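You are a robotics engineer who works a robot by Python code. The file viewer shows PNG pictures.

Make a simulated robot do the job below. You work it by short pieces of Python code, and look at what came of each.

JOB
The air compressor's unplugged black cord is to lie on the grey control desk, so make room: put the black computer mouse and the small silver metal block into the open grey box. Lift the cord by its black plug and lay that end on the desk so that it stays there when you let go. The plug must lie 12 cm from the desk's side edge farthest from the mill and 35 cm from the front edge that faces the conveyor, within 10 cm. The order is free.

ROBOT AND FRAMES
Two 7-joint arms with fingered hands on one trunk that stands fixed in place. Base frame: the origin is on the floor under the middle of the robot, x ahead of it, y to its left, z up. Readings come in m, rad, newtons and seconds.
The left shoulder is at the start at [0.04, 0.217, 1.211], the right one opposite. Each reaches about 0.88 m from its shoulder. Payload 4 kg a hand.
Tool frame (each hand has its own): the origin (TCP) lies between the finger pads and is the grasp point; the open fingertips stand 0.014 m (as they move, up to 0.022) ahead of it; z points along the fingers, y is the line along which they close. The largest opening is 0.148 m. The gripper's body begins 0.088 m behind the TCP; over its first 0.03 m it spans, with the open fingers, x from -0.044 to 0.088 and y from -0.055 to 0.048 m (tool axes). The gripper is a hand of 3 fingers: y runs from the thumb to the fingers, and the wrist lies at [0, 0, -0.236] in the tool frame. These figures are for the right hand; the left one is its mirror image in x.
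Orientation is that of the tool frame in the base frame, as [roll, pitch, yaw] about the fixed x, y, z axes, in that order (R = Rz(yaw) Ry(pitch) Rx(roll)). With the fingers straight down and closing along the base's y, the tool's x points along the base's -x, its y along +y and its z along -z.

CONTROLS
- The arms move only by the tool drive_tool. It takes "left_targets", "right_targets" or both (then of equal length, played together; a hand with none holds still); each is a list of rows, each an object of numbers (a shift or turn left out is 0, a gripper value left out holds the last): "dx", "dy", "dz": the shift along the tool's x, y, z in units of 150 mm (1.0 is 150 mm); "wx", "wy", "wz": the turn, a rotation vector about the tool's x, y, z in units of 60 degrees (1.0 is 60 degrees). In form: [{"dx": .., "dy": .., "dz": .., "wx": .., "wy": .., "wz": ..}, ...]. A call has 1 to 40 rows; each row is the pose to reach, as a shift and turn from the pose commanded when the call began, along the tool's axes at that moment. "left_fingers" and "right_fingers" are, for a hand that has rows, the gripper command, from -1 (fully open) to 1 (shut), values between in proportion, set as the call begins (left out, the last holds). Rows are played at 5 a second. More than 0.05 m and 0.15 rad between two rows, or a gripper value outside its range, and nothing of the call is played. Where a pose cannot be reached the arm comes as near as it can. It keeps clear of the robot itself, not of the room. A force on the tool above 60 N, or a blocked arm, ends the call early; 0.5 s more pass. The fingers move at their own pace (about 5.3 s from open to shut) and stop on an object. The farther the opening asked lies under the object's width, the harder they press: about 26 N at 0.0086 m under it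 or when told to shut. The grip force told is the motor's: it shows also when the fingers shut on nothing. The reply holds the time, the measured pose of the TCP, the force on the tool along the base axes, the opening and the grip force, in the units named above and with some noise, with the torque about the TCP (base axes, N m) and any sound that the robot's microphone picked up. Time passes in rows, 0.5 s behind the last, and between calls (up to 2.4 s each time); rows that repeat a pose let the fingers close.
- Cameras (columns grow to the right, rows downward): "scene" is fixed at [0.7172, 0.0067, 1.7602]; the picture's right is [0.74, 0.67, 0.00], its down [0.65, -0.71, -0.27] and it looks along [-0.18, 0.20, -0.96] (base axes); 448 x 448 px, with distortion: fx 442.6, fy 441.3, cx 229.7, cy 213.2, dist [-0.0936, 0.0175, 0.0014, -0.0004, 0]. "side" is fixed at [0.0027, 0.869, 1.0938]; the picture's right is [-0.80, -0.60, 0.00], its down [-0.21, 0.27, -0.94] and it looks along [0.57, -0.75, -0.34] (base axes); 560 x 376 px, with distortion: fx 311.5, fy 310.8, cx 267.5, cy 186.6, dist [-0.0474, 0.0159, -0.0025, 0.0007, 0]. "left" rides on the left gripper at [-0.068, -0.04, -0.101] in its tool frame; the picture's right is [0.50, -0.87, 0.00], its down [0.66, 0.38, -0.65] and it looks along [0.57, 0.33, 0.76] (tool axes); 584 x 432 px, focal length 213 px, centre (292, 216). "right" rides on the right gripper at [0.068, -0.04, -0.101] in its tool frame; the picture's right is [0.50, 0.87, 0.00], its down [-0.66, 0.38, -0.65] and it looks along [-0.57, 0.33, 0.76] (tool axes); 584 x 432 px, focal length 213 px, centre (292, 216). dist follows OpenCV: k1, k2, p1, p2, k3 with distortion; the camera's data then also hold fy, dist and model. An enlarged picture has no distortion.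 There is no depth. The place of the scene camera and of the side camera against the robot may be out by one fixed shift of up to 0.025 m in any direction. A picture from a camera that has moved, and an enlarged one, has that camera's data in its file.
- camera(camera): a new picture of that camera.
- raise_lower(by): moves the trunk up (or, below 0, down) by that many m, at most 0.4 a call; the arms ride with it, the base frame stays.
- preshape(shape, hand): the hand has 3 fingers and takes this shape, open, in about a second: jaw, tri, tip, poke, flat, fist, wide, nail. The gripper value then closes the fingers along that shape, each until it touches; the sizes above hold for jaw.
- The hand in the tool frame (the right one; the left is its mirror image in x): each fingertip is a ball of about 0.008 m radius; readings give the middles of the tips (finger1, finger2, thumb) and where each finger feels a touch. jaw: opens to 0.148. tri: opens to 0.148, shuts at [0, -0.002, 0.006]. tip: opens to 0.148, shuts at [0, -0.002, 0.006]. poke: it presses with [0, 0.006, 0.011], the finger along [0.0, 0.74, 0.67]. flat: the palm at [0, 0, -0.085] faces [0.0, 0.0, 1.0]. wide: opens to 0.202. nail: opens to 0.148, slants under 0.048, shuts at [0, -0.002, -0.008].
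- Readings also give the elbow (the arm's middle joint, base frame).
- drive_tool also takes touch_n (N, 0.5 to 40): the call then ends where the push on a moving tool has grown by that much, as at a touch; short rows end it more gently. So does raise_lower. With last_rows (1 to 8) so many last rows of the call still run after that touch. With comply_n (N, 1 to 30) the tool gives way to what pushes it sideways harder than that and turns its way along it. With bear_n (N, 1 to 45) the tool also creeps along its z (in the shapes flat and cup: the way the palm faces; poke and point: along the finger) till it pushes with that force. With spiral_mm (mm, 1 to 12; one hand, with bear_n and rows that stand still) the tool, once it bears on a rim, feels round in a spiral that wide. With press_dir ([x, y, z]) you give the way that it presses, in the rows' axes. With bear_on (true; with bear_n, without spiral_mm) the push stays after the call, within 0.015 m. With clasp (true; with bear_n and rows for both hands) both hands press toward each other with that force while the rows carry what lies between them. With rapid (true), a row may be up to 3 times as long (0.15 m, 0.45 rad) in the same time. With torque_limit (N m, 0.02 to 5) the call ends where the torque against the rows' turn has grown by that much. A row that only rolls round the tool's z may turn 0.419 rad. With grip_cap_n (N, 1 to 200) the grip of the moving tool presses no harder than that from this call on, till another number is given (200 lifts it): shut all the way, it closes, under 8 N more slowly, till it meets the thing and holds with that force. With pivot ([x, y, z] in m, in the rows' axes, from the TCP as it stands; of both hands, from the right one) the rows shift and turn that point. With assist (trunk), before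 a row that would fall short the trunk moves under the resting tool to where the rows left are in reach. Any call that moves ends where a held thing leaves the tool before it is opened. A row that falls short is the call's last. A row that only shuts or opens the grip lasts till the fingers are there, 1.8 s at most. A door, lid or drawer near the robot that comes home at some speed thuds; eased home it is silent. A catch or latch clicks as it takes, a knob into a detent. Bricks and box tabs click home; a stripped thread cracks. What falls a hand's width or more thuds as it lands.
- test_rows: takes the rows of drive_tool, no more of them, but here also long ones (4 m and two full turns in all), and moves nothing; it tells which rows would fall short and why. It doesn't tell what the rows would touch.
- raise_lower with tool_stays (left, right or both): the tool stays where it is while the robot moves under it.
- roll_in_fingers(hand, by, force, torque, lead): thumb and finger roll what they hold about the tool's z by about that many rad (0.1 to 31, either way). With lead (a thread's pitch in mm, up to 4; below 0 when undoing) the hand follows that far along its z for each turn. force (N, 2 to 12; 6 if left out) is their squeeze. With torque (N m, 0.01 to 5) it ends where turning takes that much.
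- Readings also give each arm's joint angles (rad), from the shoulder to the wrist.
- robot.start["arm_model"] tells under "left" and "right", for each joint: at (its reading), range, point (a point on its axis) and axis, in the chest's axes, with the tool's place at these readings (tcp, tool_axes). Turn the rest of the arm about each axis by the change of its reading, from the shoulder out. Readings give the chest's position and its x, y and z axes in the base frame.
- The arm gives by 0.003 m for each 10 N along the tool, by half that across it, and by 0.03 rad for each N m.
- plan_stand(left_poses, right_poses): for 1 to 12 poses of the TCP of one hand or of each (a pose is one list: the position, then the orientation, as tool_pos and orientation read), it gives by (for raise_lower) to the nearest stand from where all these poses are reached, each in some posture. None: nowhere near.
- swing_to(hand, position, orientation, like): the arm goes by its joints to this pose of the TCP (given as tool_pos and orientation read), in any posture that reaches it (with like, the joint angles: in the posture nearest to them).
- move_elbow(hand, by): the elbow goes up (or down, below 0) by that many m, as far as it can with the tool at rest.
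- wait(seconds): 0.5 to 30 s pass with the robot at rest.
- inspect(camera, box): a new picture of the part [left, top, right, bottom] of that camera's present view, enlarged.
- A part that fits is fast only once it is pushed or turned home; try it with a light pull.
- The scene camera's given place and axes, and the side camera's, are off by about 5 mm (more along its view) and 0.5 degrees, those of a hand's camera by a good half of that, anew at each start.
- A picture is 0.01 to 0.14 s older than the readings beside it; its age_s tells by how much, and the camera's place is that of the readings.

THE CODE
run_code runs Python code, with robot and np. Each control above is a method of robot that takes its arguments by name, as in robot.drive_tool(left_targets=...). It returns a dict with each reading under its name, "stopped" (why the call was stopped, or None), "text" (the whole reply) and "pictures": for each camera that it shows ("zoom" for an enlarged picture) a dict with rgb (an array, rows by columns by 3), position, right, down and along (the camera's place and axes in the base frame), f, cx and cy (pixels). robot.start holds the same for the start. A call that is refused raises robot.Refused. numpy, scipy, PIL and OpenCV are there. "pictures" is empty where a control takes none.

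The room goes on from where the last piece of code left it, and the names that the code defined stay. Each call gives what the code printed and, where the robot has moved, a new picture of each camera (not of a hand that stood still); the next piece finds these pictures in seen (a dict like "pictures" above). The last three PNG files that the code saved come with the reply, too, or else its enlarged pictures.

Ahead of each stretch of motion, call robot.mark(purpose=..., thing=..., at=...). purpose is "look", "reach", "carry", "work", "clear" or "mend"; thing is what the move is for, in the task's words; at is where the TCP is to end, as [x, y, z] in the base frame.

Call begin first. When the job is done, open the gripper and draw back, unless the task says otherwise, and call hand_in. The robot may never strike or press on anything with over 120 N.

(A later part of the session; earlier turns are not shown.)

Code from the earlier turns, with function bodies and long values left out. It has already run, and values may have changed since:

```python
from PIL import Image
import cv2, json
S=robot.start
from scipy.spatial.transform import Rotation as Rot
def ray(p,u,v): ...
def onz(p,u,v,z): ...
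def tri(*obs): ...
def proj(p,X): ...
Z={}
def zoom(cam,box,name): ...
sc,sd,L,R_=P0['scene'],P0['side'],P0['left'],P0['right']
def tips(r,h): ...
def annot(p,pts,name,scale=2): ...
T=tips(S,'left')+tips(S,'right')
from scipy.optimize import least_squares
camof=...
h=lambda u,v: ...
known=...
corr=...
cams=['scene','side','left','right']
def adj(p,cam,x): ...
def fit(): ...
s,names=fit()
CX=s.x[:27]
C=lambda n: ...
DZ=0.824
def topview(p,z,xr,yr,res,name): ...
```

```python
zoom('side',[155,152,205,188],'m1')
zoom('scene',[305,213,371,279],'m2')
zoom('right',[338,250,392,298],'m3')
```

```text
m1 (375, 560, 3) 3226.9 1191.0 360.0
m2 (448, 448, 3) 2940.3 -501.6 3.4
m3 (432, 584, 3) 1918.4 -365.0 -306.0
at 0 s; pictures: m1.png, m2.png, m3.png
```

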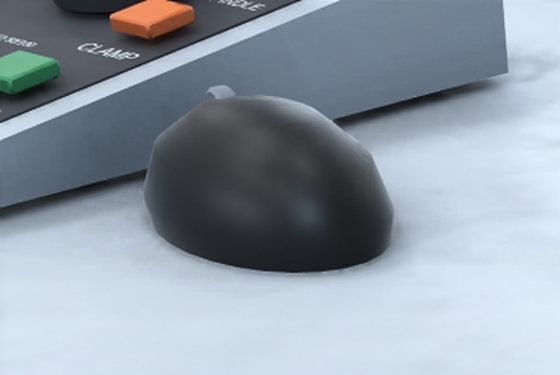

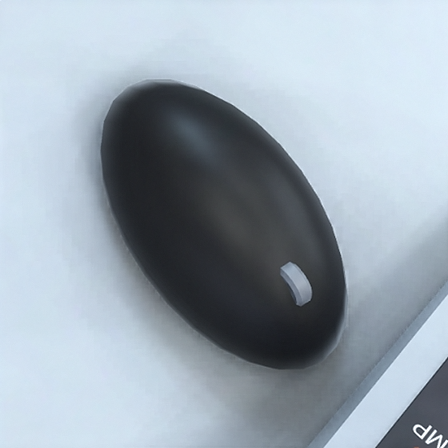

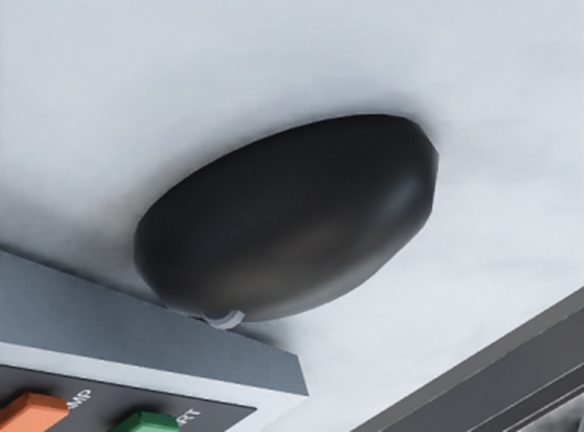

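```python
from scipy.spatial import ConvexHull
sil={'m1':[(144,195),(152,148),(175,120),(250,95),(300,102),(340,126),(371,155),(393,205),(389,245),(360,264),(300,272),(230,266),(180,250),(155,228)],
'm2':[(150,80),(120,93),(103,125),(103,175),(125,240),(160,295),(210,340),(260,364),(305,368),(335,345),(347,300),(335,240),(300,175),(250,120),(200,89)],
'm3':[(134,250),(145,212),(200,172),(270,138),(340,117),(390,114),(420,126),(438,155),(431,215),(380,268),(320,303),(260,320),(170,308),(145,283)]}
def mpts(q):
    cx,cy,yaw,a,b,c,zc=q
    t=np.linspace(np.arcsin(max(-1,-zc/c)),np.pi/2,24)[:,None];ph=np.linspace(0,2*np.pi,60,endpoint=False)[None]
    P=np.stack([a*np.cos(t)*np.cos(ph),b*np.cos(t)*np.sin(ph),zc+c*np.sin(t)+0*ph],-1).reshape(-1,3)
    return P@Rot.from_euler('z',yaw).as_matrix().T+[cx,cy,DZ]
def mres(q):
    P=mpts(q);r=[]
    for n,pts in sil.items():
        p=C(n);uv=proj(p,P).T;H=ConvexHull(uv).equations
        r+=list((np.array(pts)@H[:,:2].T+H[:,2]).max(1))
    return np.array(r)
ms=least_squares(mres,[0.771,0.316,-0.26,0.053,0.03,0.023,0.012],x_scale=[.01,.01,.1,.01,.01,.01,.01],diff_step=1e-4)
print(ms.x.round(4),np.degrees(ms.x[2]),np.abs(ms.fun).mean())
MQ=ms.x
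for a,b in [((358,262),(205,131)),((350,190),(157,136)),((280,166),(140,190)),((208,157),(138,278)),((210,117),(122,273)),((190,103),(127,285)),((188,48),(105,296)),((237,42),(98,283)),((284,125),(130,208)),((275,170),(152,190))]:
    print(tri((C('k1'),*a),(C('k2'),*b)))
for a in [(208,157),(210,117),(190,103),(188,48),(237,42),(284,125),(275,170),(270,218)]: print(onz(C('k1'),*a,0.004).round(3))
print('cord at compressor',tri((C('k3'),330,219),(C('c1'),*h(727,459))))
for uv in [(213,219),(223,215),(229,322),(212,322)]: 
    o,d=ray(C('sd'),*uv);print(uv,d.round(3))
print('leg foot',onz(C('z7'),128,207,0),onz(C('z7'),119,219,0))
print('leg foot B',onz(C('sd'),*h(634,638),0),onz(C('r1'),360,15,0),onz(C('r1'),374,38,0))
print('monitor top right',tri((C('c3'),*h(578,376)),(C('R'),273,232)))
```

```text
[ 0.7703  0.3158 -0.2581  0.0538  0.0301  0.0293  0.0083] -14.78541144691781 1.3431838383009405
(array([0.2007, 0.461 , 0.5033]), [0.0007, 0.0007])
(array([0.1568, 0.4632, 0.4363]), [0.0007, 0.0007])
(array([0.15  , 0.4517, 0.3692]), [0.0046, 0.0046])
(array([0.1658, 0.4252, 0.3196]), [0.0005, 0.0005])
(array([0.1304, 0.4395, 0.2547]), [0.0002, 0.0002])
(array([0.1128, 0.4546, 0.1863]), [0.0002, 0.0002])
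(array([0.0627, 0.4682, 0.0841]), [0.0049, 0.0049])
(array([0.0785, 0.4483, 0.1788]), [0.0149, 0.0149])
(array([0.1255, 0.4569, 0.32  ]), [0.0033, 0.0033])
(array([0.1491, 0.4614, 0.3543]), [0.0045, 0.0045])
[0.077 0.626 0.004]
[0.055 0.592 0.004]
[0.059 0.561 0.004]
[0.032 0.514 0.004]
[0.003 0.555 0.004]
[0.017 0.672 0.004]
[0.045 0.706 0.004]
[0.075 0.749 0.004]
cord at compressor (array([0.4662, 0.6789, 0.6738]), [0.0025, 0.0025])
(213, 219) [ 0.673 -0.602 -0.43 ]
(223, 215) [ 0.655 -0.628 -0.421]
(229, 322) [ 0.525 -0.502 -0.687]
(212, 322) [ 0.561 -0.468 -0.682]
leg foot [0.52897372 0.37007522 0.        ] [0.56378179 0.37018219 0.        ]
leg foot B [ 0.5357554  -0.21090732  0.        ] [ 0.52318594 -0.24283631  0.        ] [ 0.5404984  -0.20736055  0.        ]
monitor top right (array([ 0.5983, -0.0372,  1.1096]), [0.0868, 0.0868])
at 0 s; pictures: none, as the robot has not moved
```

```python
print('monitor top right',tri((C('c3'),*h(578,376)),(C('z8'),361,291)))
tcp=np.array(S['left_tool_pos']);er=np.array([np.cos(np.radians(30.5)),np.sin(np.radians(30.5)),0]);n=np.cross(er,[0,0,1])
for uv in [(205,128),(198,140),(124,257),(102,352),(102,414),(79,400),(127,400),(102,257),(160,270)]:
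    o,d=ray(C('c3'),*h(*uv));X=o+d*((tcp-o)@n)/(d@n);print(uv,round((X-tcp)@er,4),round(tcp[2]-X[2],4))
AM=S['arm_model']
def fk(hand,q,chest,axes=np.array(S['chest axes'])):
    m=AM[hand];Rr=np.eye(3);t=np.zeros(3);pts=[]
    for i in range(7):
        a=np.array(m['axis'][i]);a/=np.linalg.norm(a);p=np.array(m['point'][i]);Ri=Rot.from_rotvec(a*(q[i]-m['at'][i])).as_matrix()
        pts.append(Rr@p+t)
        t=Rr@(p-Ri@p)+t;Rr=Rr@Ri
    A=axes.T
    return A@(Rr@np.array(m['tcp'])+t)+chest,A@Rr@np.array(m['tool_axes']).T,np.array(pts)@A.T+chest
print(fk('left',S['left_joint angles'],np.array(S['chest position'])))
R0=np.diag([-1.,1,-1])
def ori(az,tilt,roll=-30):
    # finger that stands at azimuth -roll in the start pose points ahead (azimuth az); the fingers lean ahead by tilt
    return (Rot.from_euler('z',az,degrees=True)*Rot.from_euler('y',-tilt,degrees=True)*Rot.from_euler('z',roll,degrees=True)).as_matrix()@R0
eul=lambda M:Rot.from_matrix(M).as_euler('xyz').tolist()
def zt(r): return 0.014-(0.09-np.sqrt(0.09**2-(r-0.045)**2))
def pinchpose(P,az,tilt,r,roll=-30):
    M=ori(az,tilt,roll);fw=(Rot.from_euler('z',az,degrees=True)*Rot.from_euler('y',-tilt,degrees=True)).apply([1,0,0])
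    return np.array(P)+fw*r/2-M[:,2]*zt(r),M
for t in (25,30,33,35,40):
    p,M=pinchpose([MQ[0],MQ[1],DZ+0.012],-14.8,t,0.044)
    print(t,p.round(3),robot.plan_stand(left_poses=[list(p)+eul(M)])['text'])
```

```text
monitor top right (array([ 0.7036, -0.0776,  1.1755]), [0.0016, 0.0016])
(205, 128) 0.035 -0.0898
(198, 140) 0.0378 -0.086
(124, 257) 0.0689 -0.0483
(102, 352) 0.0804 -0.016
(102, 414) 0.0825 0.0057
(79, 400) 0.0911 0.0007
(127, 400) 0.0721 0.0008
(102, 257) 0.0774 -0.0484
(160, 270) 0.0555 -0.0438
(array([0.4979206 , 0.36540935, 1.14449453]), array([[-1.00003971, -0.00121453,  0.00346436],
       [-0.00113272,  0.99999993, -0.00108101],
       [-0.00346292, -0.0010827 , -1.00004095]]), array([[0.03900517, 0.14630121, 1.21087918],
       [0.03900563, 0.21650132, 1.21090196],
       [0.09985697, 0.30496092, 1.23292768],
       [0.26452132, 0.4935226 , 1.29288443],
       [0.3495731 , 0.46963243, 1.32466553],
       [0.49708389, 0.3657234 , 1.38020415],
       [0.49731247, 0.36560348, 1.32520185]]))
25 [0.784 0.312 0.858] by: None
30 [0.782 0.313 0.859] by: None
33 [0.781 0.313 0.86 ] by: None
35 [0.78  0.313 0.86 ] by: None
40 [0.778 0.314 0.861] by: -0.1
at 0 s; pictures: scene, side
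```

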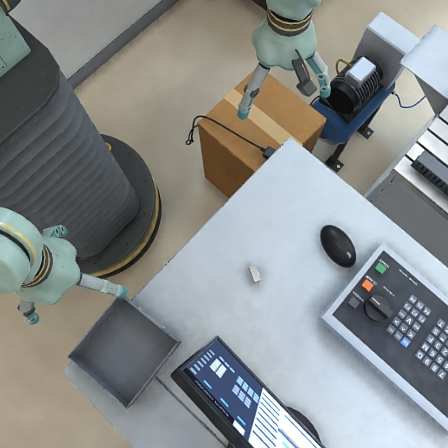

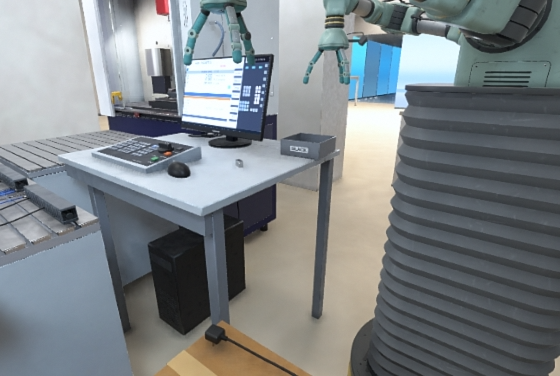

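```python
CUR={hd:(np.array(S[hd+'_tool_pos']),Rot.from_euler('xyz',S[hd+'_orientation']).as_matrix()) for hd in ('left','right')}
def rows(hand,poses,start=None):
    p0,M0=start or CUR[hand];out=[]
    for p,M in poses:
        d=M0.T@(np.array(p)-p0)/0.15;w=Rot.from_matrix(M0.T@M).as_rotvec()/np.radians(60)
        out.append(dict(zip(['dx','dy','dz','wx','wy','wz'],map(float,np.r_[d,w]))))
    return out
up=lambda P,dz:(P[0]+[0,0,dz],P[1])
for t in (30,33,35,37,40):
    P=pinchpose([MQ[0],MQ[1],DZ+0.012],-14.8,t,0.044)
    print(t,robot.test_rows(left_targets=rows('left',[up(P,0.12)]))['text'])
BL=np.array([0.6767,0.1450]);BAZ=-29
for t in (5,10,15,20):
    P=pinchpose([*BL,DZ+0.011],BAZ,t,0.0173)
    print('block',t,robot.test_rows(left_targets=rows('left',[up(P,0.12)]))['text'])
for t in (0,15,25):
    P=pinchpose([0.44,0.493,0.526],7,t,0.03)
    print('plug',t,robot.test_rows(left_targets=rows('left',[up(P,0.12)]))['text'])
```

```text
30 every row is in reach
left fingertips at the last pose, as now bent (base frame): [[0.853, 0.292, 1.017], [0.768, 0.388, 0.955], [0.732, 0.251, 0.955]]
33 every row is in reach
left fingertips at the last pose, as now bent (base frame): [[0.85, 0.293, 1.022], [0.768, 0.388, 0.954], [0.732, 0.251, 0.954]]
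35 every row is in reach
left fingertips at the last pose, as now bent (base frame): [[0.847, 0.293, 1.024], [0.768, 0.388, 0.954], [0.732, 0.251, 0.953]]
37 every row is in reach
left fingertips at the last pose, as now bent (base frame): [[0.845, 0.294, 1.027], [0.769, 0.388, 0.953], [0.732, 0.251, 0.953]]
40 every row is in reach
left fingertips at the last pose, as now bent (base frame): [[0.841, 0.295, 1.031], [0.769, 0.388, 0.952], [0.732, 0.251, 0.952]]
block 5 every row is in reach
left fingertips at the last pose, as now bent (base frame): [[0.754, 0.1, 0.968], [0.682, 0.221, 0.957], [0.613, 0.097, 0.957]]
block 10 every row is in reach
left fingertips at the last pose, as now bent (base frame): [[0.753, 0.101, 0.976], [0.682, 0.221, 0.954], [0.613, 0.097, 0.954]]
block 15 every row is in reach
left fingertips at the last pose, as now bent (base frame): [[0.751, 0.102, 0.983], [0.682, 0.221, 0.952], [0.613, 0.097, 0.951]]
block 20 every row is in reach
left fingertips at the last pose, as now bent (base frame): [[0.749, 0.103, 0.991], [0.683, 0.221, 0.949], [0.614, 0.097, 0.948]]
plug 0 every row is in reach
left fingertips at the last pose, as now bent (base frame): [[0.537, 0.504, 0.654], [0.406, 0.56, 0.654], [0.423, 0.419, 0.654]]
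plug 15 every row is in reach
left fingertips at the last pose, as now bent (base frame): [[0.532, 0.503, 0.679], [0.405, 0.56, 0.647], [0.422, 0.419, 0.647]]
plug 25 every row is in reach
left fingertips at the last pose, as now bent (base frame): [[0.525, 0.503, 0.695], [0.406, 0.56, 0.642], [0.423, 0.419, 0.642]]
at 0 s; pictures: scene, side
```

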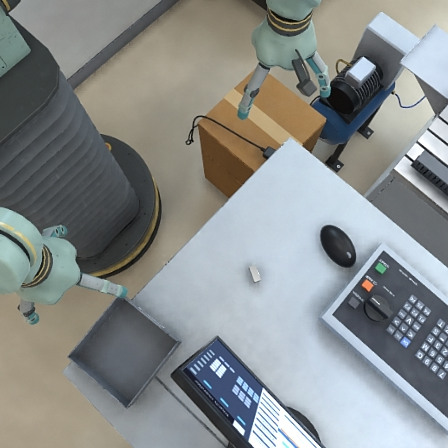

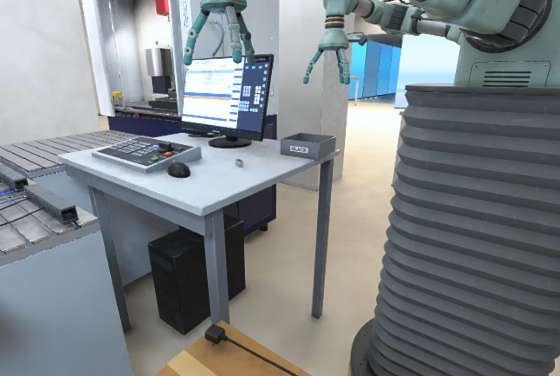

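```python
def hand_spheres(r):
    base=np.array([0.035,-0.09]);k=np.array([[0,0],[0.034,0.042],[0.0454,0.074],[0.0475,0.096]])
    tip=np.array([r,zt(r)])-base
    a=np.arctan2(tip[0],tip[1])-np.arctan2(k[3,0],k[3,1]);c,s_=np.cos(a),np.sin(a)
    kk=np.c_[k[:,0]*c+k[:,1]*s_,-k[:,0]*s_+k[:,1]*c];kk[3]=tip;kk+=base
    rad=[0.012,0.012,0.0105,0.009];out=[]
    for az in np.radians([30,150,270]):
        for i in range(3):
            for t in np.linspace(0,1,6):
                q=kk[i]*(1-t)+kk[i+1]*t;out.append([q[0]*np.cos(az),q[0]*np.sin(az),q[1],rad[i]*(1-t)+rad[i+1]*t])
    for z,R1 in [(-0.098,0.038),(-0.12,0.038),(-0.14,0.025),(-0.17,0.022),(-0.2,0.035),(-0.236,0.045),(-0.27,0.04)]:
        for az in np.radians(np.arange(0,360,20)): out.append([R1*np.cos(az),R1*np.sin(az),z,0.012])
    out.append([-0.072,-0.042,-0.108,0.022])
    return np.array(out)
def world(sp,P): return np.c_[sp[:,:3]@P[1].T+P[0],sp[:,3]]
def dbox(W,c,half,yaw=0):
    q=np.abs(Rot.from_euler('z',-yaw,degrees=True).apply(W[:,:3]-c))-half
    return (np.linalg.norm(np.maximum(q,0),axis=1)+np.minimum(q.max(1),0)-W[:,3]).min()
BC=np.array([0.5903,-0.1492]);BY=4.9;RB=Rot.from_euler('z',BY,degrees=True)
bx=lambda u,v,z:np.r_[BC,0]+RB.apply([u,v,z])
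walls=[(bx(s_*0.075,0,0.854),[0.0015,0.08,0.03]) for s_ in (-1,1)]+[(bx(0,s_*0.0783,0.854),[0.0765,0.0015,0.03]) for s_ in (-1,1)]
dwalls=lambda W:min(dbox(W,c,hf,BY) for c,hf in walls)
dmon=lambda W:dbox(W,[0.95,-0.06,1.03],[0.25,0.06,0.155])
dpanel=lambda W:min(dbox(W,[1.03,0.32,0.845],[0.183,0.06,0.021]),dbox(W,[1.03,0.21,0.853],[0.183,0.055,0.029]))
def mouseW(u,v,az,z=0.004):
    c=bx(u,v,0);P=mpts([c[0],c[1],np.radians(az),*MQ[3:]])[::3]+[0,0,z];return np.c_[P,np.zeros(len(P))]
def blockW(c,az):
    g=np.array([[a,b,cc] for a in np.linspace(-.017,.017,5) for b in (-.007,.007) for cc in (-.01,.01)])
    return np.c_[Rot.from_euler('z',az,degrees=True).apply(g)+c,np.zeros(len(g))]
HM=hand_spheres(0.051);HB=hand_spheres(0.024)
from scipy.spatial.distance import cdist
def ev(x):
    u,v,az,u2,v2,az2=x
    Wm=mouseW(u,v,az);H1=world(HM,pinchpose(bx(u,v,DZ+0.016),az,34,0.044))
    cb=bx(u2,v2,DZ+0.014);H2=world(HB,pinchpose(cb+[0,0,.001],az2,8,0.0173))
    return np.array([dwalls(Wm),dwalls(H1),dwalls(H2),(cdist(H2[:,:3],Wm[:,:3]).min(1)-H2[:,3]).min(),cdist(blockW(cb,az2)[:,:3],Wm[:,:3]).min(),dmon(H1)-0.02,dmon(H2)-0.02])
from scipy.optimize import differential_evolution
for azr in [(-20,10),(-55,-25)]:
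  for a2 in [(-60,10)]:
    o=differential_evolution(lambda x:-ev(x).min(),[(-.03,.03),(-.03,.03),azr,(-.05,.05),(-.05,.05),a2],seed=1,maxiter=40,popsize=10,polish=False)
    print(o.x.round(4),ev(o.x).round(4))
```

```text
[ 0.0274  0.0017 -0.0795 -0.0366 -0.0303  0.5448] [-0.0009 -0.      0.0004  0.0042  0.0132  0.0045  0.0863]
[ 2.37000e-02  2.70000e-03 -5.04619e+01 -2.60000e-02 -3.21000e-02
 -1.60153e+01] [0.0106 0.0062 0.0059 0.0061 0.0183 0.0326 0.083 ]
at 0 s; pictures: none, as the robot has not moved
```

```python
HM=hand_spheres(0.050);HB=hand_spheres(0.023)
def ev2(x):
    u,v,az,u2,v2,az2=x
    Wm=mouseW(u,v,az);H1=world(HM,pinchpose(bx(u,v,DZ+0.016),az,33,0.044))
    cb=bx(u2,v2,DZ+0.014);H2=world(HB,pinchpose(cb+[0,0,.001],az2,8,0.0173))
    return np.array([dwalls(Wm),dwalls(H1),dwalls(H2),dbox(H1,cb,[.017,.007,.01],az2),dbox(Wm,cb,[.017,.007,.01],az2),dmon(H1)-0.02,dmon(H2)-0.02])
for azr in [(-20,10),(-60,-25)]:
  for (ur,vr) in [((-.05,0),(-.05,0)),((0,.05),(0,.05)),((-.05,0),(0,.05)),((0,.05),(-.05,0))]:
    o=differential_evolution(lambda x:-ev2(x).min(),[(-.03,.03),(-.03,.03),azr,ur,vr,(-60,15)],seed=1,maxiter=30,popsize=8,polish=False)
    print(np.round(o.x,4).tolist(),ev2(o.x).round(4))
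```

```text
[-0.0077, -0.0068, -2.0969, -0.0026, -0.0063, -11.2126] [0.0124 0.0124 0.0242 0.0245 0.0127 0.0396 0.0508]
[-0.0075, -0.0015, -2.3907, 0.0015, 0.0001, -16.5795] [0.0126 0.0122 0.0213 0.0208 0.012  0.0372 0.0471]
[-0.0077, 0.0001, -2.2978, -0.0091, 0.0015, 9.584] [0.0124 0.0124 0.0291 0.0254 0.0126 0.0366 0.0481]
[-0.0079, -0.0046, -2.2457, 0.0002, -0.003, -16.9967] [0.0122 0.0123 0.0227 0.0209 0.0122 0.0388 0.0495]
[0.0068, -0.0122, -36.334, -0.0006, -0.0088, -51.6185] [0.0221 0.0122 0.0215 0.0221 0.0122 0.0573 0.0483]
[0.0124, -0.0004, -58.7623, 0.0117, 0.0011, -54.9149] [0.0253 0.0134 0.0285 0.0272 0.0133 0.0375 0.0343]
[0.0087, -0.0047, -41.2146, -0.0008, 0.0006, -57.5198] [0.0219 0.0128 0.0213 0.0204 0.0115 0.0528 0.0464]
[0.0147, -0.0048, -48.6282, 0.0146, -0.0046, -48.5047] [0.0187 0.014  0.0223 0.0272 0.0141 0.0418 0.0332]
at 0 s; pictures: none, as the robot has not moved
```

```python
def ev3(x):
    e=ev2(x);u,v,az,u2,v2,az2=x
    q=Rot.from_euler('z',-az,degrees=True).apply(bx(u2,v2,0)-bx(u,v,0))
    return np.r_[e,(np.hypot(q[0]/0.054,q[1]/0.03)-1)*0.04]
for azr in [(-20,10),(-60,-25)]:
  for (ur,vr) in [((-.05,0),(-.05,0)),((0,.05),(0,.05)),((-.05,0),(0,.05)),((0,.05),(-.05,0))]:
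    o=differential_evolution(lambda x:-ev3(x).min(),[(-.03,.03),(-.03,.03),azr,ur,vr,(-60,15)],seed=1,maxiter=35,popsize=8,polish=False)
    print(np.round(o.x,4).tolist(),ev3(o.x).round(4))
```

```text
[0.0296, -0.0013, 4.8908, -0.0336, -0.0309, -8.3798] [-0.0005  0.0017  0.0024  0.0205  0.0091  0.0013  0.0884  0.0212]
[-0.0102, -0.0137, -5.21, 0.0321, 0.0231, -54.7019] [0.0104 0.0083 0.0081 0.0141 0.0082 0.0475 0.0136 0.0237]
[0.0013, -0.0225, -19.3581, -0.0311, 0.0269, 14.7813] [0.0191 0.0066 0.0063 0.0099 0.0082 0.058  0.07   0.0161]
[-0.0127, 0.0121, 7.5431, 0.0226, -0.0321, -33.9982] [0.0071 0.0072 0.0067 0.0098 0.0068 0.0354 0.0358 0.0258]
[0.0195, 0.007, -59.1031, -0.0232, -0.033, -19.2486] [0.0182 0.0067 0.007  0.0064 0.0144 0.031  0.08   0.0357]
[-0.0057, 0.0015, -25.0753, 0.0373, 0.0204, -53.8831] [0.0189 0.0034 0.0029 0.0035 0.003  0.0522 0.0084 0.0145]
[0.0238, -0.0081, -50.9845, -0.0374, 0.0036, 4.893] [0.0106 0.0063 0.0061 0.0084 0.0064 0.0312 0.0761 0.0273]
[0.0212, 0.0076, -56.8463, 0.0011, -0.0381, -25.8532] [0.0159 0.0054 0.0057 0.0063 0.0054 0.031  0.0587 0.0172]
at 0 s; pictures: none, as the robot has not moved
```

```python
from scipy.spatial.transform import Slerp
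from scipy.ndimage import gaussian_filter1d
def path(way,n=None,step=0.035,rstep=0.11,smooth=0.06):
    # smooth path through the poses, eased at both ends
    Rs=Rot.from_matrix(np.array([w[1] for w in way]));ps=np.array([w[0] for w in way])
    seg=[max(np.linalg.norm(ps[i+1]-ps[i])/step,(Rs[i].inv()*Rs[i+1]).magnitude()/rstep,1e-3) for i in range(len(way)-1)]
    k=np.r_[0,np.cumsum(seg)];N=400;u=np.linspace(0,k[-1],N)
    D=np.c_[np.array([np.interp(u,k,ps[:,j]) for j in range(3)]).T,(Rs[0].inv()*Slerp(k,Rs)(u)).as_rotvec()]
    if len(way)>2 and smooth>0:
        E=np.r_[2*D[0]-D[:0:-1],D,2*D[-1]-D[-2::-1]];D=gaussian_filter1d(E,smooth*N,axis=0)[N-1:2*N-1]
    n=n or int(min(40,max(3,np.ceil(k[-1]*1.35)+1)))
    t=np.linspace(0,1,201);v=np.minimum(1,np.minimum(t,1-t)/0.25)+0.02;sx=np.r_[0,np.cumsum((v[1:]+v[:-1]))];sx/=sx[-1]
    sv=np.interp(np.arange(1,n+1)/n,t,sx)*(N-1)
    Dq=np.array([np.interp(sv,np.arange(N),D[:,j]) for j in range(6)]).T
    return [(d[:3],(Rs[0]*Rot.from_rotvec(d[3:])).as_matrix()) for d in Dq]
gw=lambda w:float(1-2*w/0.148)
gr=lambda r:gw(2*(r-0.008))
def meas(r,hd='left'): return (np.array(r[hd+'_tool_pos']),Rot.from_euler('xyz',r[hd+'_orientation']).as_matrix())
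def show(r): print('stopped:',r['stopped']);print('\n'.join(l for l in r['text'].split('\n') if not l.startswith(('right_','chest axes','trunk'))))
def drive(left=None,right=None,quiet=False,**kw):
    global LAST
    a={}
    if left: a['left_targets']=rows('left',left)
    if right: a['right_targets']=rows('right',right)
    r=robot.drive_tool(**a,**kw);LAST=r
    for hd,P in (('left',left),('right',right)):
        if P: CUR[hd]=P[-1] if not r['stopped'] else meas(r,hd)
    if not quiet or r['stopped']: show(r)
    m=meas(r);print('err',(m[0]-CUR['left'][0]).round(4),Rot.from_matrix(m[1]@CUR['left'][1].T).as_rotvec().round(3))
    return r
GB=pinchpose([*BL,DZ+0.012],BAZ,6,0.0173)
PRE=(GB[0]-GB[1][:,2]*0.05,GB[1])
st={k:up(v,-0.12) for k,v in CUR.items()}
pl=path([st['left'],(PRE[0]+[-0.01,0.012,0.04],PRE[1]),PRE],n=18)
RP=(np.array([0.40,-0.42,0.99]),Rot.from_euler('z',-25,degrees=True).as_matrix()@R0)
pr=path([st['right'],RP],n=18)
t=robot.test_rows(left_targets=rows('left',pl,st['left']),right_targets=rows('right',pr,st['right']));print(t['text'])
print([round(dmon(world(hand_spheres(0.06),P)),3) for P in pl])
if 'every row is in reach' in t['text']:
    robot.mark(purpose='reach',thing='small silver metal block',at=GB[0].tolist())
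    r=robot.raise_lower(by=-0.12);show(r)
    for hd in CUR: CUR[hd]=meas(r,hd)
    pl=path([CUR['left'],(PRE[0]+[-0.01,0.012,0.04],PRE[1]),PRE],n=18);pr=path([CUR['right'],RP],n=18)
    r=drive(pl,pr,left_fingers=gr(0.031))
```

```text
every row is in reach
left fingertips at the last pose, as now bent (base frame): [[0.75, 0.102, 1.02], [0.677, 0.224, 1.007], [0.608, 0.1, 1.007]]
right fingertips at the last pose, as now bent (base frame): [[0.352, -0.352, 1.104], [0.48, -0.412, 1.104], [0.364, -0.494, 1.104]]
[np.float64(0.323), np.float64(0.314), np.float64(0.3), np.float64(0.28), np.float64(0.257), np.float64(0.234), np.float64(0.211), np.float64(0.189), np.float64(0.167), np.float64(0.146), np.float64(0.126), np.float64(0.107), np.float64(0.088), np.float64(0.072), np.float64(0.062), np.float64(0.056), np.float64(0.052), np.float64(0.051)]
stopped: None
time: 2.1
left_tool_pos: [0.5033, 0.3668, 1.0238]
left_orientation: [-3.14, -0.003, -3.14]
left_wrist_force: [-0.3, -0.7, -0.6]
left_ft_torque: [0.01, -0.02, 0.0]
left_gripper_width: 0.148
left_grasp_force: 0.0
left_shape: jaw
left_fingertips: [[-0.0704, 0.0417, 0.0056], [0.0712, 0.0406, 0.0059], [0.0005, -0.0822, 0.0063]]
left_joint angles: [1.918, 0.935, -1.559, 1.517, -2.272, 2.382, -1.857]
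left_elbow: [0.2672, 0.494, 1.1741]
chest position: [0.0047, 0.0016, 1.0921]
stopped: None
time: 7.0
left_tool_pos: [0.6789, 0.1439, 0.8965]
left_orientation: [3.085, 0.088, 2.109]
left_wrist_force: [0.5, 0.2, -0.1]
left_ft_torque: [0.0, 0.01, 0.01]
left_gripper_width: 0.0462
left_grasp_force: 0.0
left_shape: jaw
left_fingertips: [[-0.0263, 0.0156, 0.0058], [0.0263, 0.0145, 0.006], [0.0002, -0.031, 0.0059]]
left_joint angles: [1.641, 0.251, -1.573, 0.813, -2.126, 1.838, -2.62]
left_elbow: [0.3987, 0.276, 1.1156]
left joints allow a turn about the tool's z of: [0.349, -5.76]
right joints allow a turn about the tool's z of: [1.222, -4.887]
chest position: [0.0042, -0.0017, 1.091]
err [0.0001 0.     0.0003] [ 0.004 -0.002 -0.   ]
at 7 s; pictures: scene, right, left, side
```

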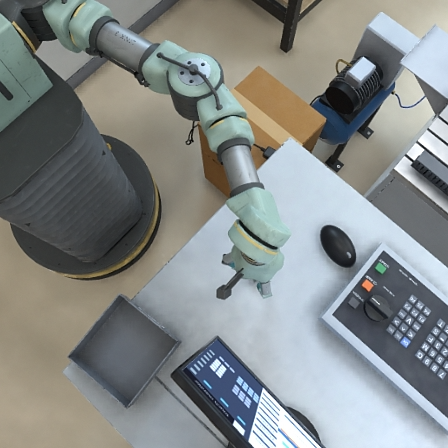

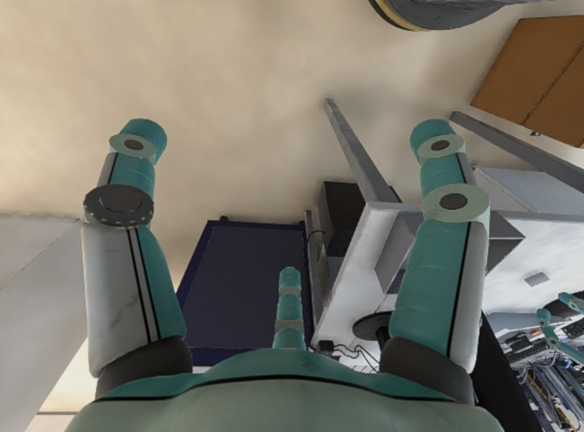

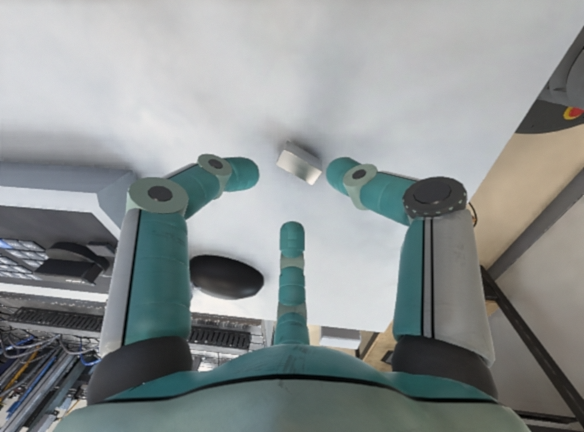

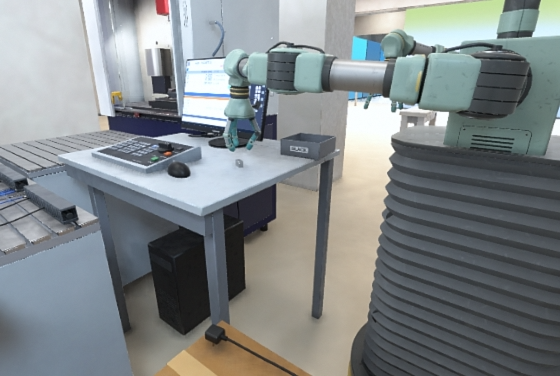

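```python
def zt(r): return 0.006
def zz(cam,box,name):
    camof[name]=cam;zoom(cam,box,name);return C(name)
a=zz('left',[215,115,385,260],'a1');b=zz('side',[195,90,290,175],'a2')
Tt=tips(LAST,'left')
cs=[Rot.from_euler('z',BAZ,degrees=True).apply([i*.017,j*.007,0])+[*BL,z] for i in (-1,1) for j in (-1,1) for z in (0.8444,DZ)]
annot(a,Tt+cs,'a1');annot(b,Tt+cs,'a2')
```

```text
a1 (432, 584, 3) 635.1 268.2 300.9
a2 (375, 560, 3) 1365.6 390.3 426.2
at 7 s; pictures: a1.png, a2.png
```

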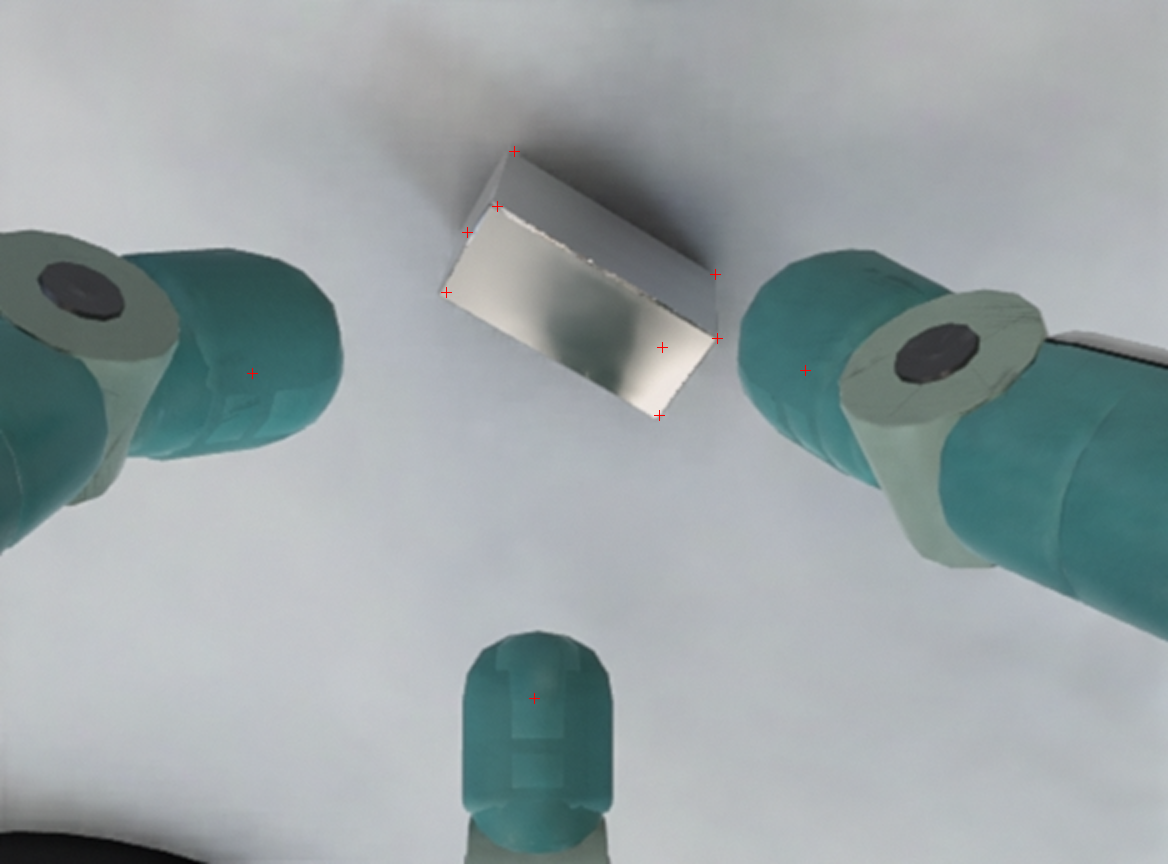

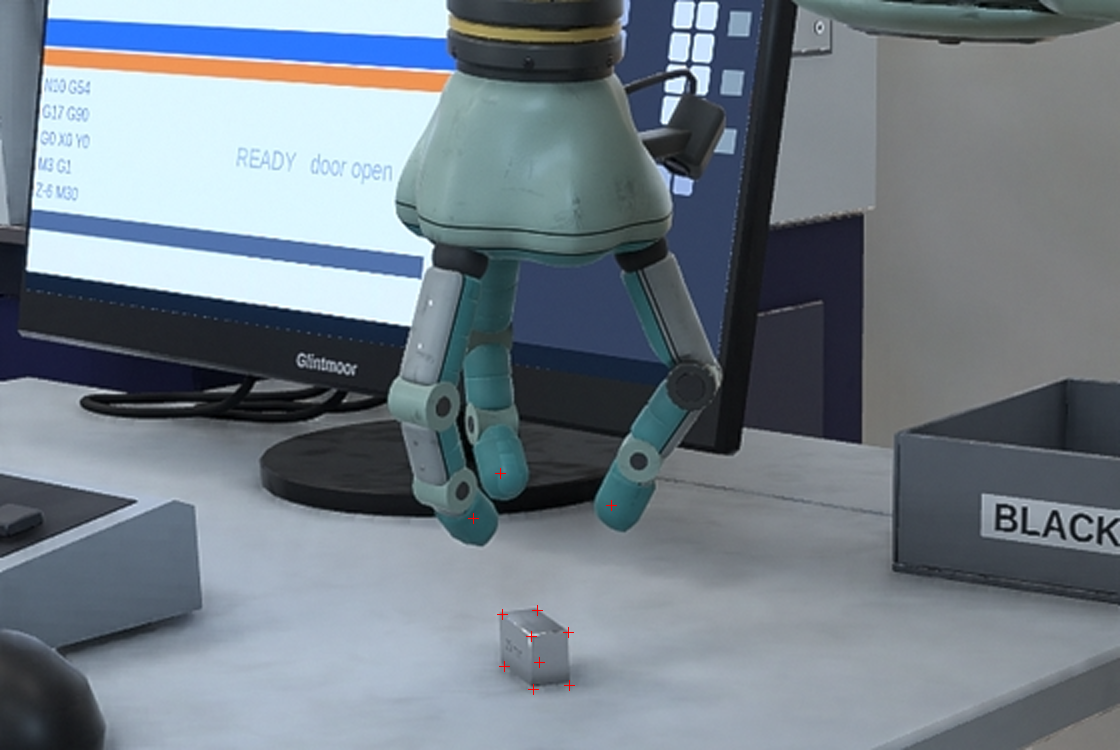

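```python
from scipy.optimize import fsolve
def finger(r,z=0.006):
    Ls=np.array([0.054,0.034,0.022])
    def pts(x):
        an=np.array([x[0],x[0]-x[1],x[0]-1.7*x[1]]) if False else np.array([x[0],x[0]-x[1],x[0]-x[1]-x[2]])
        return np.r_[[[0.035,-0.09]],[0.035,-0.09]+np.cumsum(np.c_[Ls*np.sin(an),Ls*np.cos(an)],0)]
    d3=np.interp(r,[0.031,0.082],[-0.05,0.245])
    x=fsolve(lambda x:pts([*x,d3])[3]-[r,z],[0.5,0.8]);return pts([*x,d3])
def hand_spheres(r):
    rs=np.broadcast_to(r,3);rad=[0.0115,0.0125,0.0105,0.009];out=[]
    for az,rr in zip(np.radians([150,30,270]),rs):
        kk=finger(rr)
        for i in range(3):
            for t in np.linspace(0,1,6):
                q=kk[i]*(1-t)+kk[i+1]*t;out.append([q[0]*np.cos(az),q[0]*np.sin(az),q[1],rad[i]*(1-t)+rad[i+1]*t])
    for z,R1 in [(-0.098,0.038),(-0.12,0.038),(-0.14,0.025),(-0.17,0.022),(-0.2,0.035),(-0.236,0.045),(-0.27,0.04)]:
        for az in np.radians(np.arange(0,360,20)): out.append([R1*np.cos(az),R1*np.sin(az),z,0.012])
    out.append([-0.076,-0.044,-0.115,0.022])
    return np.array(out)
for rr in (0.082,0.05,0.044,0.031,0.023,0.017): print(rr,finger(rr).round(4).tolist())
def drawsp(p,W,name,scale=2):
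    im=cv2.resize(np.ascontiguousarray(p['rgb']),None,fx=scale,fy=scale,interpolation=cv2.INTER_CUBIC)
    for w in W:
        dd=(w[:3]-p['position'])@p['along']
        if dd<0.03: continue
        u,v=(proj(p,w[:3])+0.5)*scale-0.5;cv2.circle(im,(int(u),int(v)),max(1,int(w[3]/dd*p['f']*scale)),(255,0,0),1)
    Image.fromarray(im).save(name+'.png')
Hs=hand_spheres(0.031)
drawsp(b,world(Hs[[0,5,11,17,18,23,29,35,36,41,47,53,-1]],meas(LAST)),'a2')
```

```text
0.082 [[0.035, -0.09], [0.069, -0.0481], [0.0801, -0.0159], [0.082, 0.006]]
0.05 [[0.035, -0.09], [0.0678, -0.0471], [0.0577, -0.0146], [0.05, 0.006]]
0.044 [[0.035, -0.09], [0.0657, -0.0456], [0.0529, -0.0141], [0.044, 0.006]]
0.031 [[0.035, -0.09], [0.0598, -0.042], [0.0417, -0.0132], [0.031, 0.006]]
0.023 [[0.035, -0.09], [0.0551, -0.0399], [0.0351, -0.0124], [0.023, 0.006]]
0.017 [[0.035, -0.09], [0.051, -0.0384], [0.0298, -0.0119], [0.017, 0.006]]
at 7 s; pictures: a2.png
```

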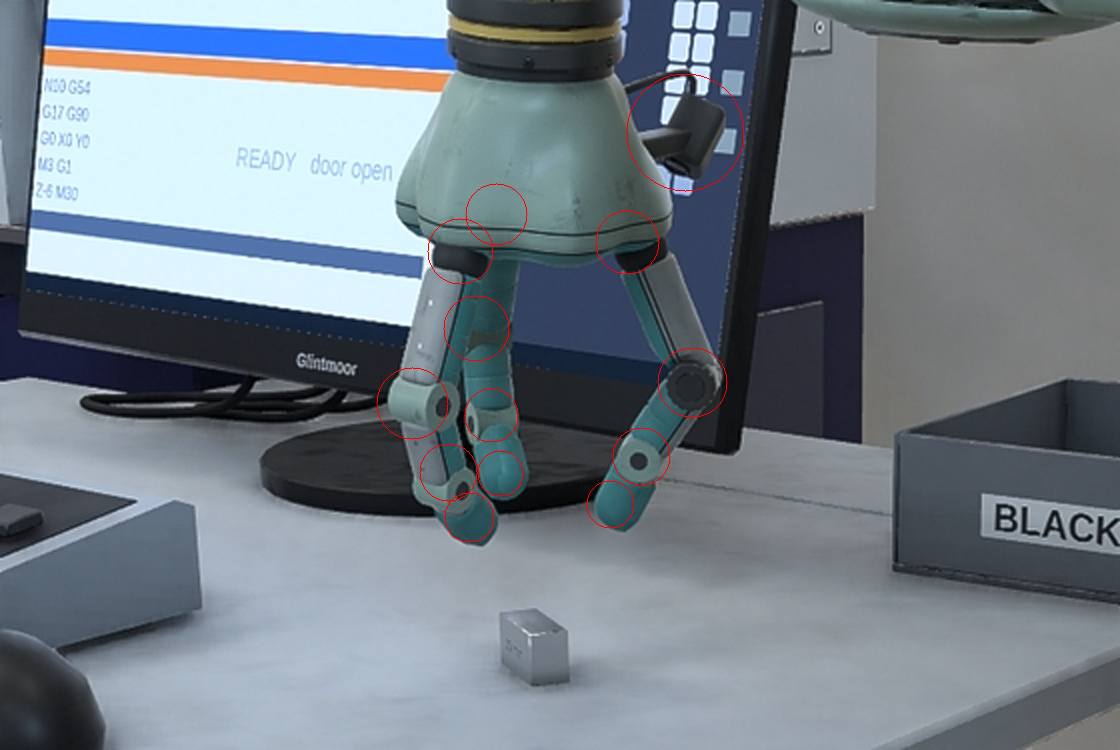

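```python
def hs(r):
    H=hand_spheres(r);H[:54,3]=np.minimum(H[:54,3],0.0115);return H
HM=hs(0.050);HB=hs(0.024)
def ev4(x):
    u,v,az,t1,u2,v2,az2,t2=x
    Wm=mouseW(u,v,az,0.003);H1=world(HM,pinchpose(bx(u,v,DZ+0.016),az,t1,0.044))
    cb=bx(u2,v2,DZ+0.013);H2=world(HB,pinchpose(cb+[0,0,.002],az2,t2,0.0173))
    q=Rot.from_euler('z',-az,degrees=True).apply(bx(u2,v2,0)-bx(u,v,0))
    return np.array([dwalls(Wm)+.002,dwalls(H1),dwalls(H2),dbox(H1,cb,[.017,.007,.01],az2),dbox(Wm,cb,[.017,.007,.01],az2),dmon(H1)-0.015,dmon(H2)-0.015,(np.hypot(q[0]/0.054,q[1]/0.03)-1)*0.05])
for azr in [(-20,10),(-65,-20)]:
  for (ur,vr,a2) in [((0,.06),(0,.06),(-20,60)),((0,.06),(-.06,0),(-70,10))]:
    o=differential_evolution(lambda x:-ev4(x).min(),[(-.03,.03),(-.03,.03),azr,(30,38),ur,vr,a2,(0,35)],seed=1,maxiter=50,popsize=8,polish=False)
    print(np.round(o.x,4).tolist(),ev4(o.x).round(4))
```

```text
[-0.0039, -0.0085, -8.2047, 30.9242, 0.0347, 0.0357, 56.6697, 34.0594] [0.0192 0.0081 0.0093 0.0081 0.0086 0.0458 0.0227 0.0401]
[-0.0155, 0.0005, 4.9633, 32.6798, 0.0596, -0.0126, 0.3507, 11.0518] [0.0062 0.0061 0.0061 0.0233 0.007  0.0454 0.0064 0.023 ]
[0.0146, -0.0198, -38.7406, 34.8574, 0.0109, 0.0425, 42.856, 34.4533] [0.0162 0.0071 0.0073 0.0074 0.0072 0.0531 0.0538 0.0325]
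[0.0069, -0.0261, -26.465, 32.1882, 0.0596, -0.01, 0.5962, 12.3715] [0.0149 0.0056 0.0059 0.0122 0.0057 0.0683 0.0071 0.0265]
at 7 s; pictures: none, as the robot has not moved
```

```python
def ev5(x):
    return np.r_[ev4(x),0.073-abs(x[4])-0.03,0.077-abs(x[5])-0.02]
for azr in [(0,25),(25,55),(-25,0)]:
    o=differential_evolution(lambda x:-ev5(x).min(),[(-.02,.03),(-.02,.03),azr,(30,36),(0,.05),(-.055,0),(-70,-10),(15,40)],seed=2,maxiter=70,popsize=8,polish=False)
    print(np.round(o.x,4).tolist(),ev5(o.x).round(4))
```

```text
[-0.0052, 0.008, 17.5325, 30.0546, 0.0346, -0.0355, -41.9853, 34.6087] [0.0178 0.008  0.0101 0.0086 0.0089 0.0322 0.0445 0.0396 0.0084 0.0215]
[0.0152, 0.0166, 51.0668, 33.2472, 0.0152, -0.0448, -32.4857, 39.0249] [0.0174 0.0076 0.0076 0.0077 0.0076 0.0342 0.074  0.0319 0.0278 0.0122]
[-0.0123, -0.0031, -0.0166, 30.1504, 0.035, -0.0458, -31.994, 39.8045] [0.0096 0.0068 0.0068 0.0271 0.0067 0.0442 0.0559 0.0296 0.008  0.0112]
at 7 s; pictures: none, as the robot has not moved
```

```python
ub=np.array([np.cos(np.radians(BAZ)),np.sin(np.radians(BAZ)),0])
GB=pinchpose(np.r_[BL,DZ+0.0135]+0.002*ub,BAZ,33,0.0173)
pl=path([CUR['left'],up(GB,0.016),GB],n=10)
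H=hs(0.028);H[:,3]-=0.001
print([round(dbox(world(H,P),[*BL,DZ+.01],[.017,.007,.0104],BAZ),4) for P in pl])
print([round(float((world(H,P)[:,2]-H[:,3]).min()-DZ),4) for P in pl])
t=robot.test_rows(left_targets=rows('left',pl));print(t['text'])
assert 'every row is in reach' in t['text']
robot.mark(purpose='reach',thing='small silver metal block',at=GB[0].tolist())
r=drive(pl,left_fingers=gr(0.0275),touch_n=5)
if not r['stopped']:
    r=drive([CUR['left']]*5,left_fingers=1.0,grip_cap_n=12)
a=zz('left',[215,115,385,260],'a1');b=zz('side',[205,115,295,185],'a2')
```

```text
[np.float64(0.0385), np.float64(0.0352), np.float64(0.0303), np.float64(0.0254), np.float64(0.0207), np.float64(0.0165), np.float64(0.0129), np.float64(0.0098), np.float64(0.0092), np.float64(0.0092)]
[0.0555, 0.0521, 0.0466, 0.041, 0.0354, 0.0298, 0.0243, 0.0168, 0.0069, 0.0026]
every row is in reach
left fingertips at the last pose, as now bent (base frame): [[0.708, 0.127, 0.859], [0.686, 0.169, 0.834], [0.66, 0.122, 0.834]]
stopped: None
time: 9.9
left_tool_pos: [0.6811, 0.1411, 0.8473]
left_orientation: [2.823, 0.487, 2.033]
left_wrist_force: [-0.7, 0.5, 2.4]
left_ft_torque: [-0.02, 0.08, -0.04]
left_gripper_width: 0.04
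left_grasp_force: 0.1
left_shape: jaw
left_fingertips: [[-0.023, 0.0132, 0.0053], [0.0227, 0.0145, 0.0054], [0.0, -0.0264, 0.0056]]
left_touch: [-, -, [0.0055, -0.0298, 0.016]]
left_joint angles: [1.335, 0.567, -1.3, 1.442, -2.367, 1.342, -2.112]
left_elbow: [0.3554, 0.3872, 1.0242]
left joints allow a turn about the tool's z of: [1.047, -5.411]
chest position: [0.0037, -0.0012, 1.0907]
err [-0.0008 -0.001   0.0001] [ 0.006 -0.002  0.003]
stopped: None
time: 12.2
left_tool_pos: [0.6812, 0.1401, 0.8481]
left_orientation: [2.82, 0.489, 2.03]
left_wrist_force: [0.1, 0.4, 2.5]
left_mean force: [0.09, -0.07, 1.05]
left_ft_torque: [-0.06, -0.07, 0.0]
left_gripper_width: 0.0136
left_grasp_force: 12.0
left_shape: jaw
left_fingertips: [[-0.0105, 0.0057, 0.003], [0.0137, 0.0098, 0.0063], [-0.0001, -0.0116, 0.0062]]
left_touch: [[-0.0062, 0.0046, 0.0088], [0.0118, 0.0058, 0.0062], [0.0029, -0.0064, 0.0057]]
left_joint angles: [1.335, 0.567, -1.3, 1.442, -2.367, 1.34, -2.112]
left_elbow: [0.3561, 0.3849, 1.024]
left joints allow a turn about the tool's z of: [1.047, -5.411]
chest position: [0.0038, -0.0013, 1.0906]
err [-0.0007 -0.002   0.0009] [ 0.005 -0.005  0.001]
a1 (432, 584, 3) 635.1 268.2 300.9
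a2 (375, 560, 3) 1661.4 373.8 383.7
at 12 s; pictures: scene, left, side, a1.png, a2.png
```

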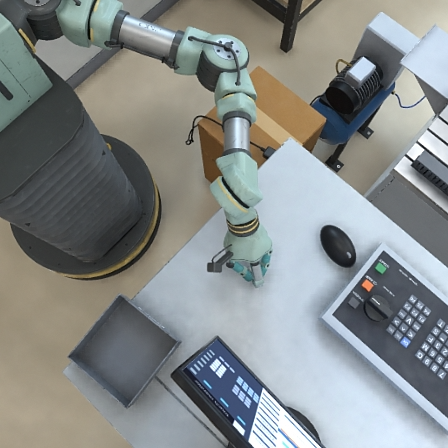

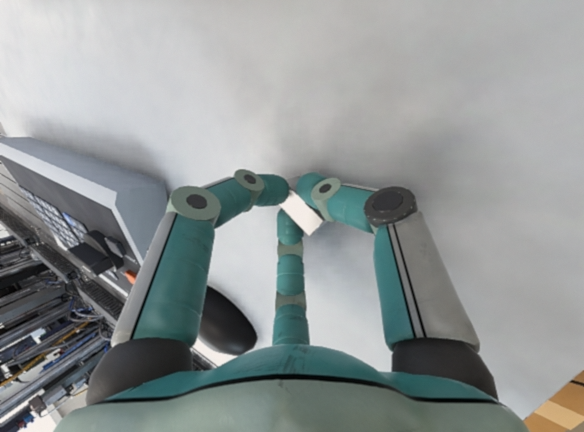

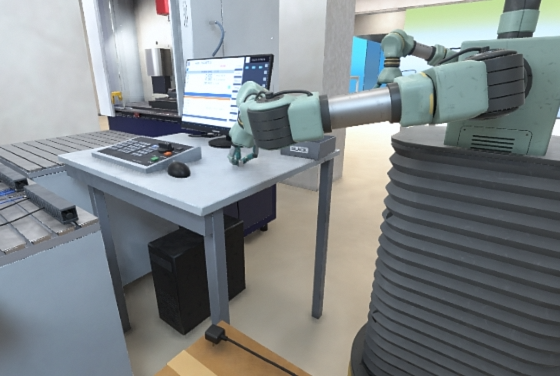

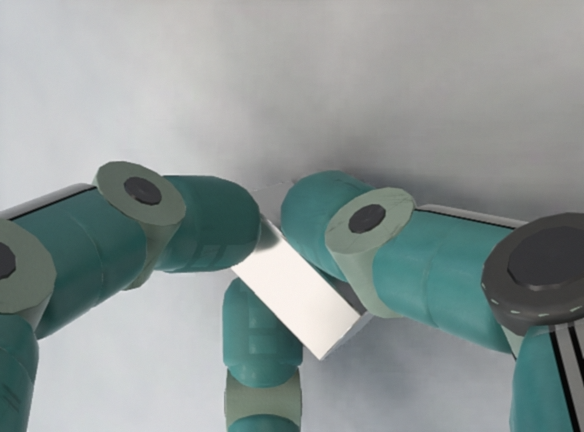

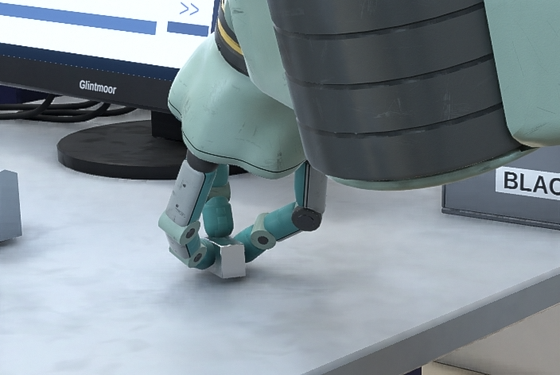

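```python
a=zz('left',[255,160,345,245],'a1');b=zz('side',[222,145,262,175],'a2')
annot(a,tips(LAST,'left')+cs,'a1');annot(b,tips(LAST,'left')+cs,'a2')
print(np.round(tips(LAST,'left'),4))
```

```text
a1 (432, 584, 3) 1083.3 251.3 284.6
a2 (375, 560, 3) 3879.7 597.8 519.6
[[0.6912 0.1342 0.8521]
 [0.6866 0.1547 0.8391]
 [0.6751 0.132  0.8397]]
at 12 s; pictures: a1.png, a2.png
```

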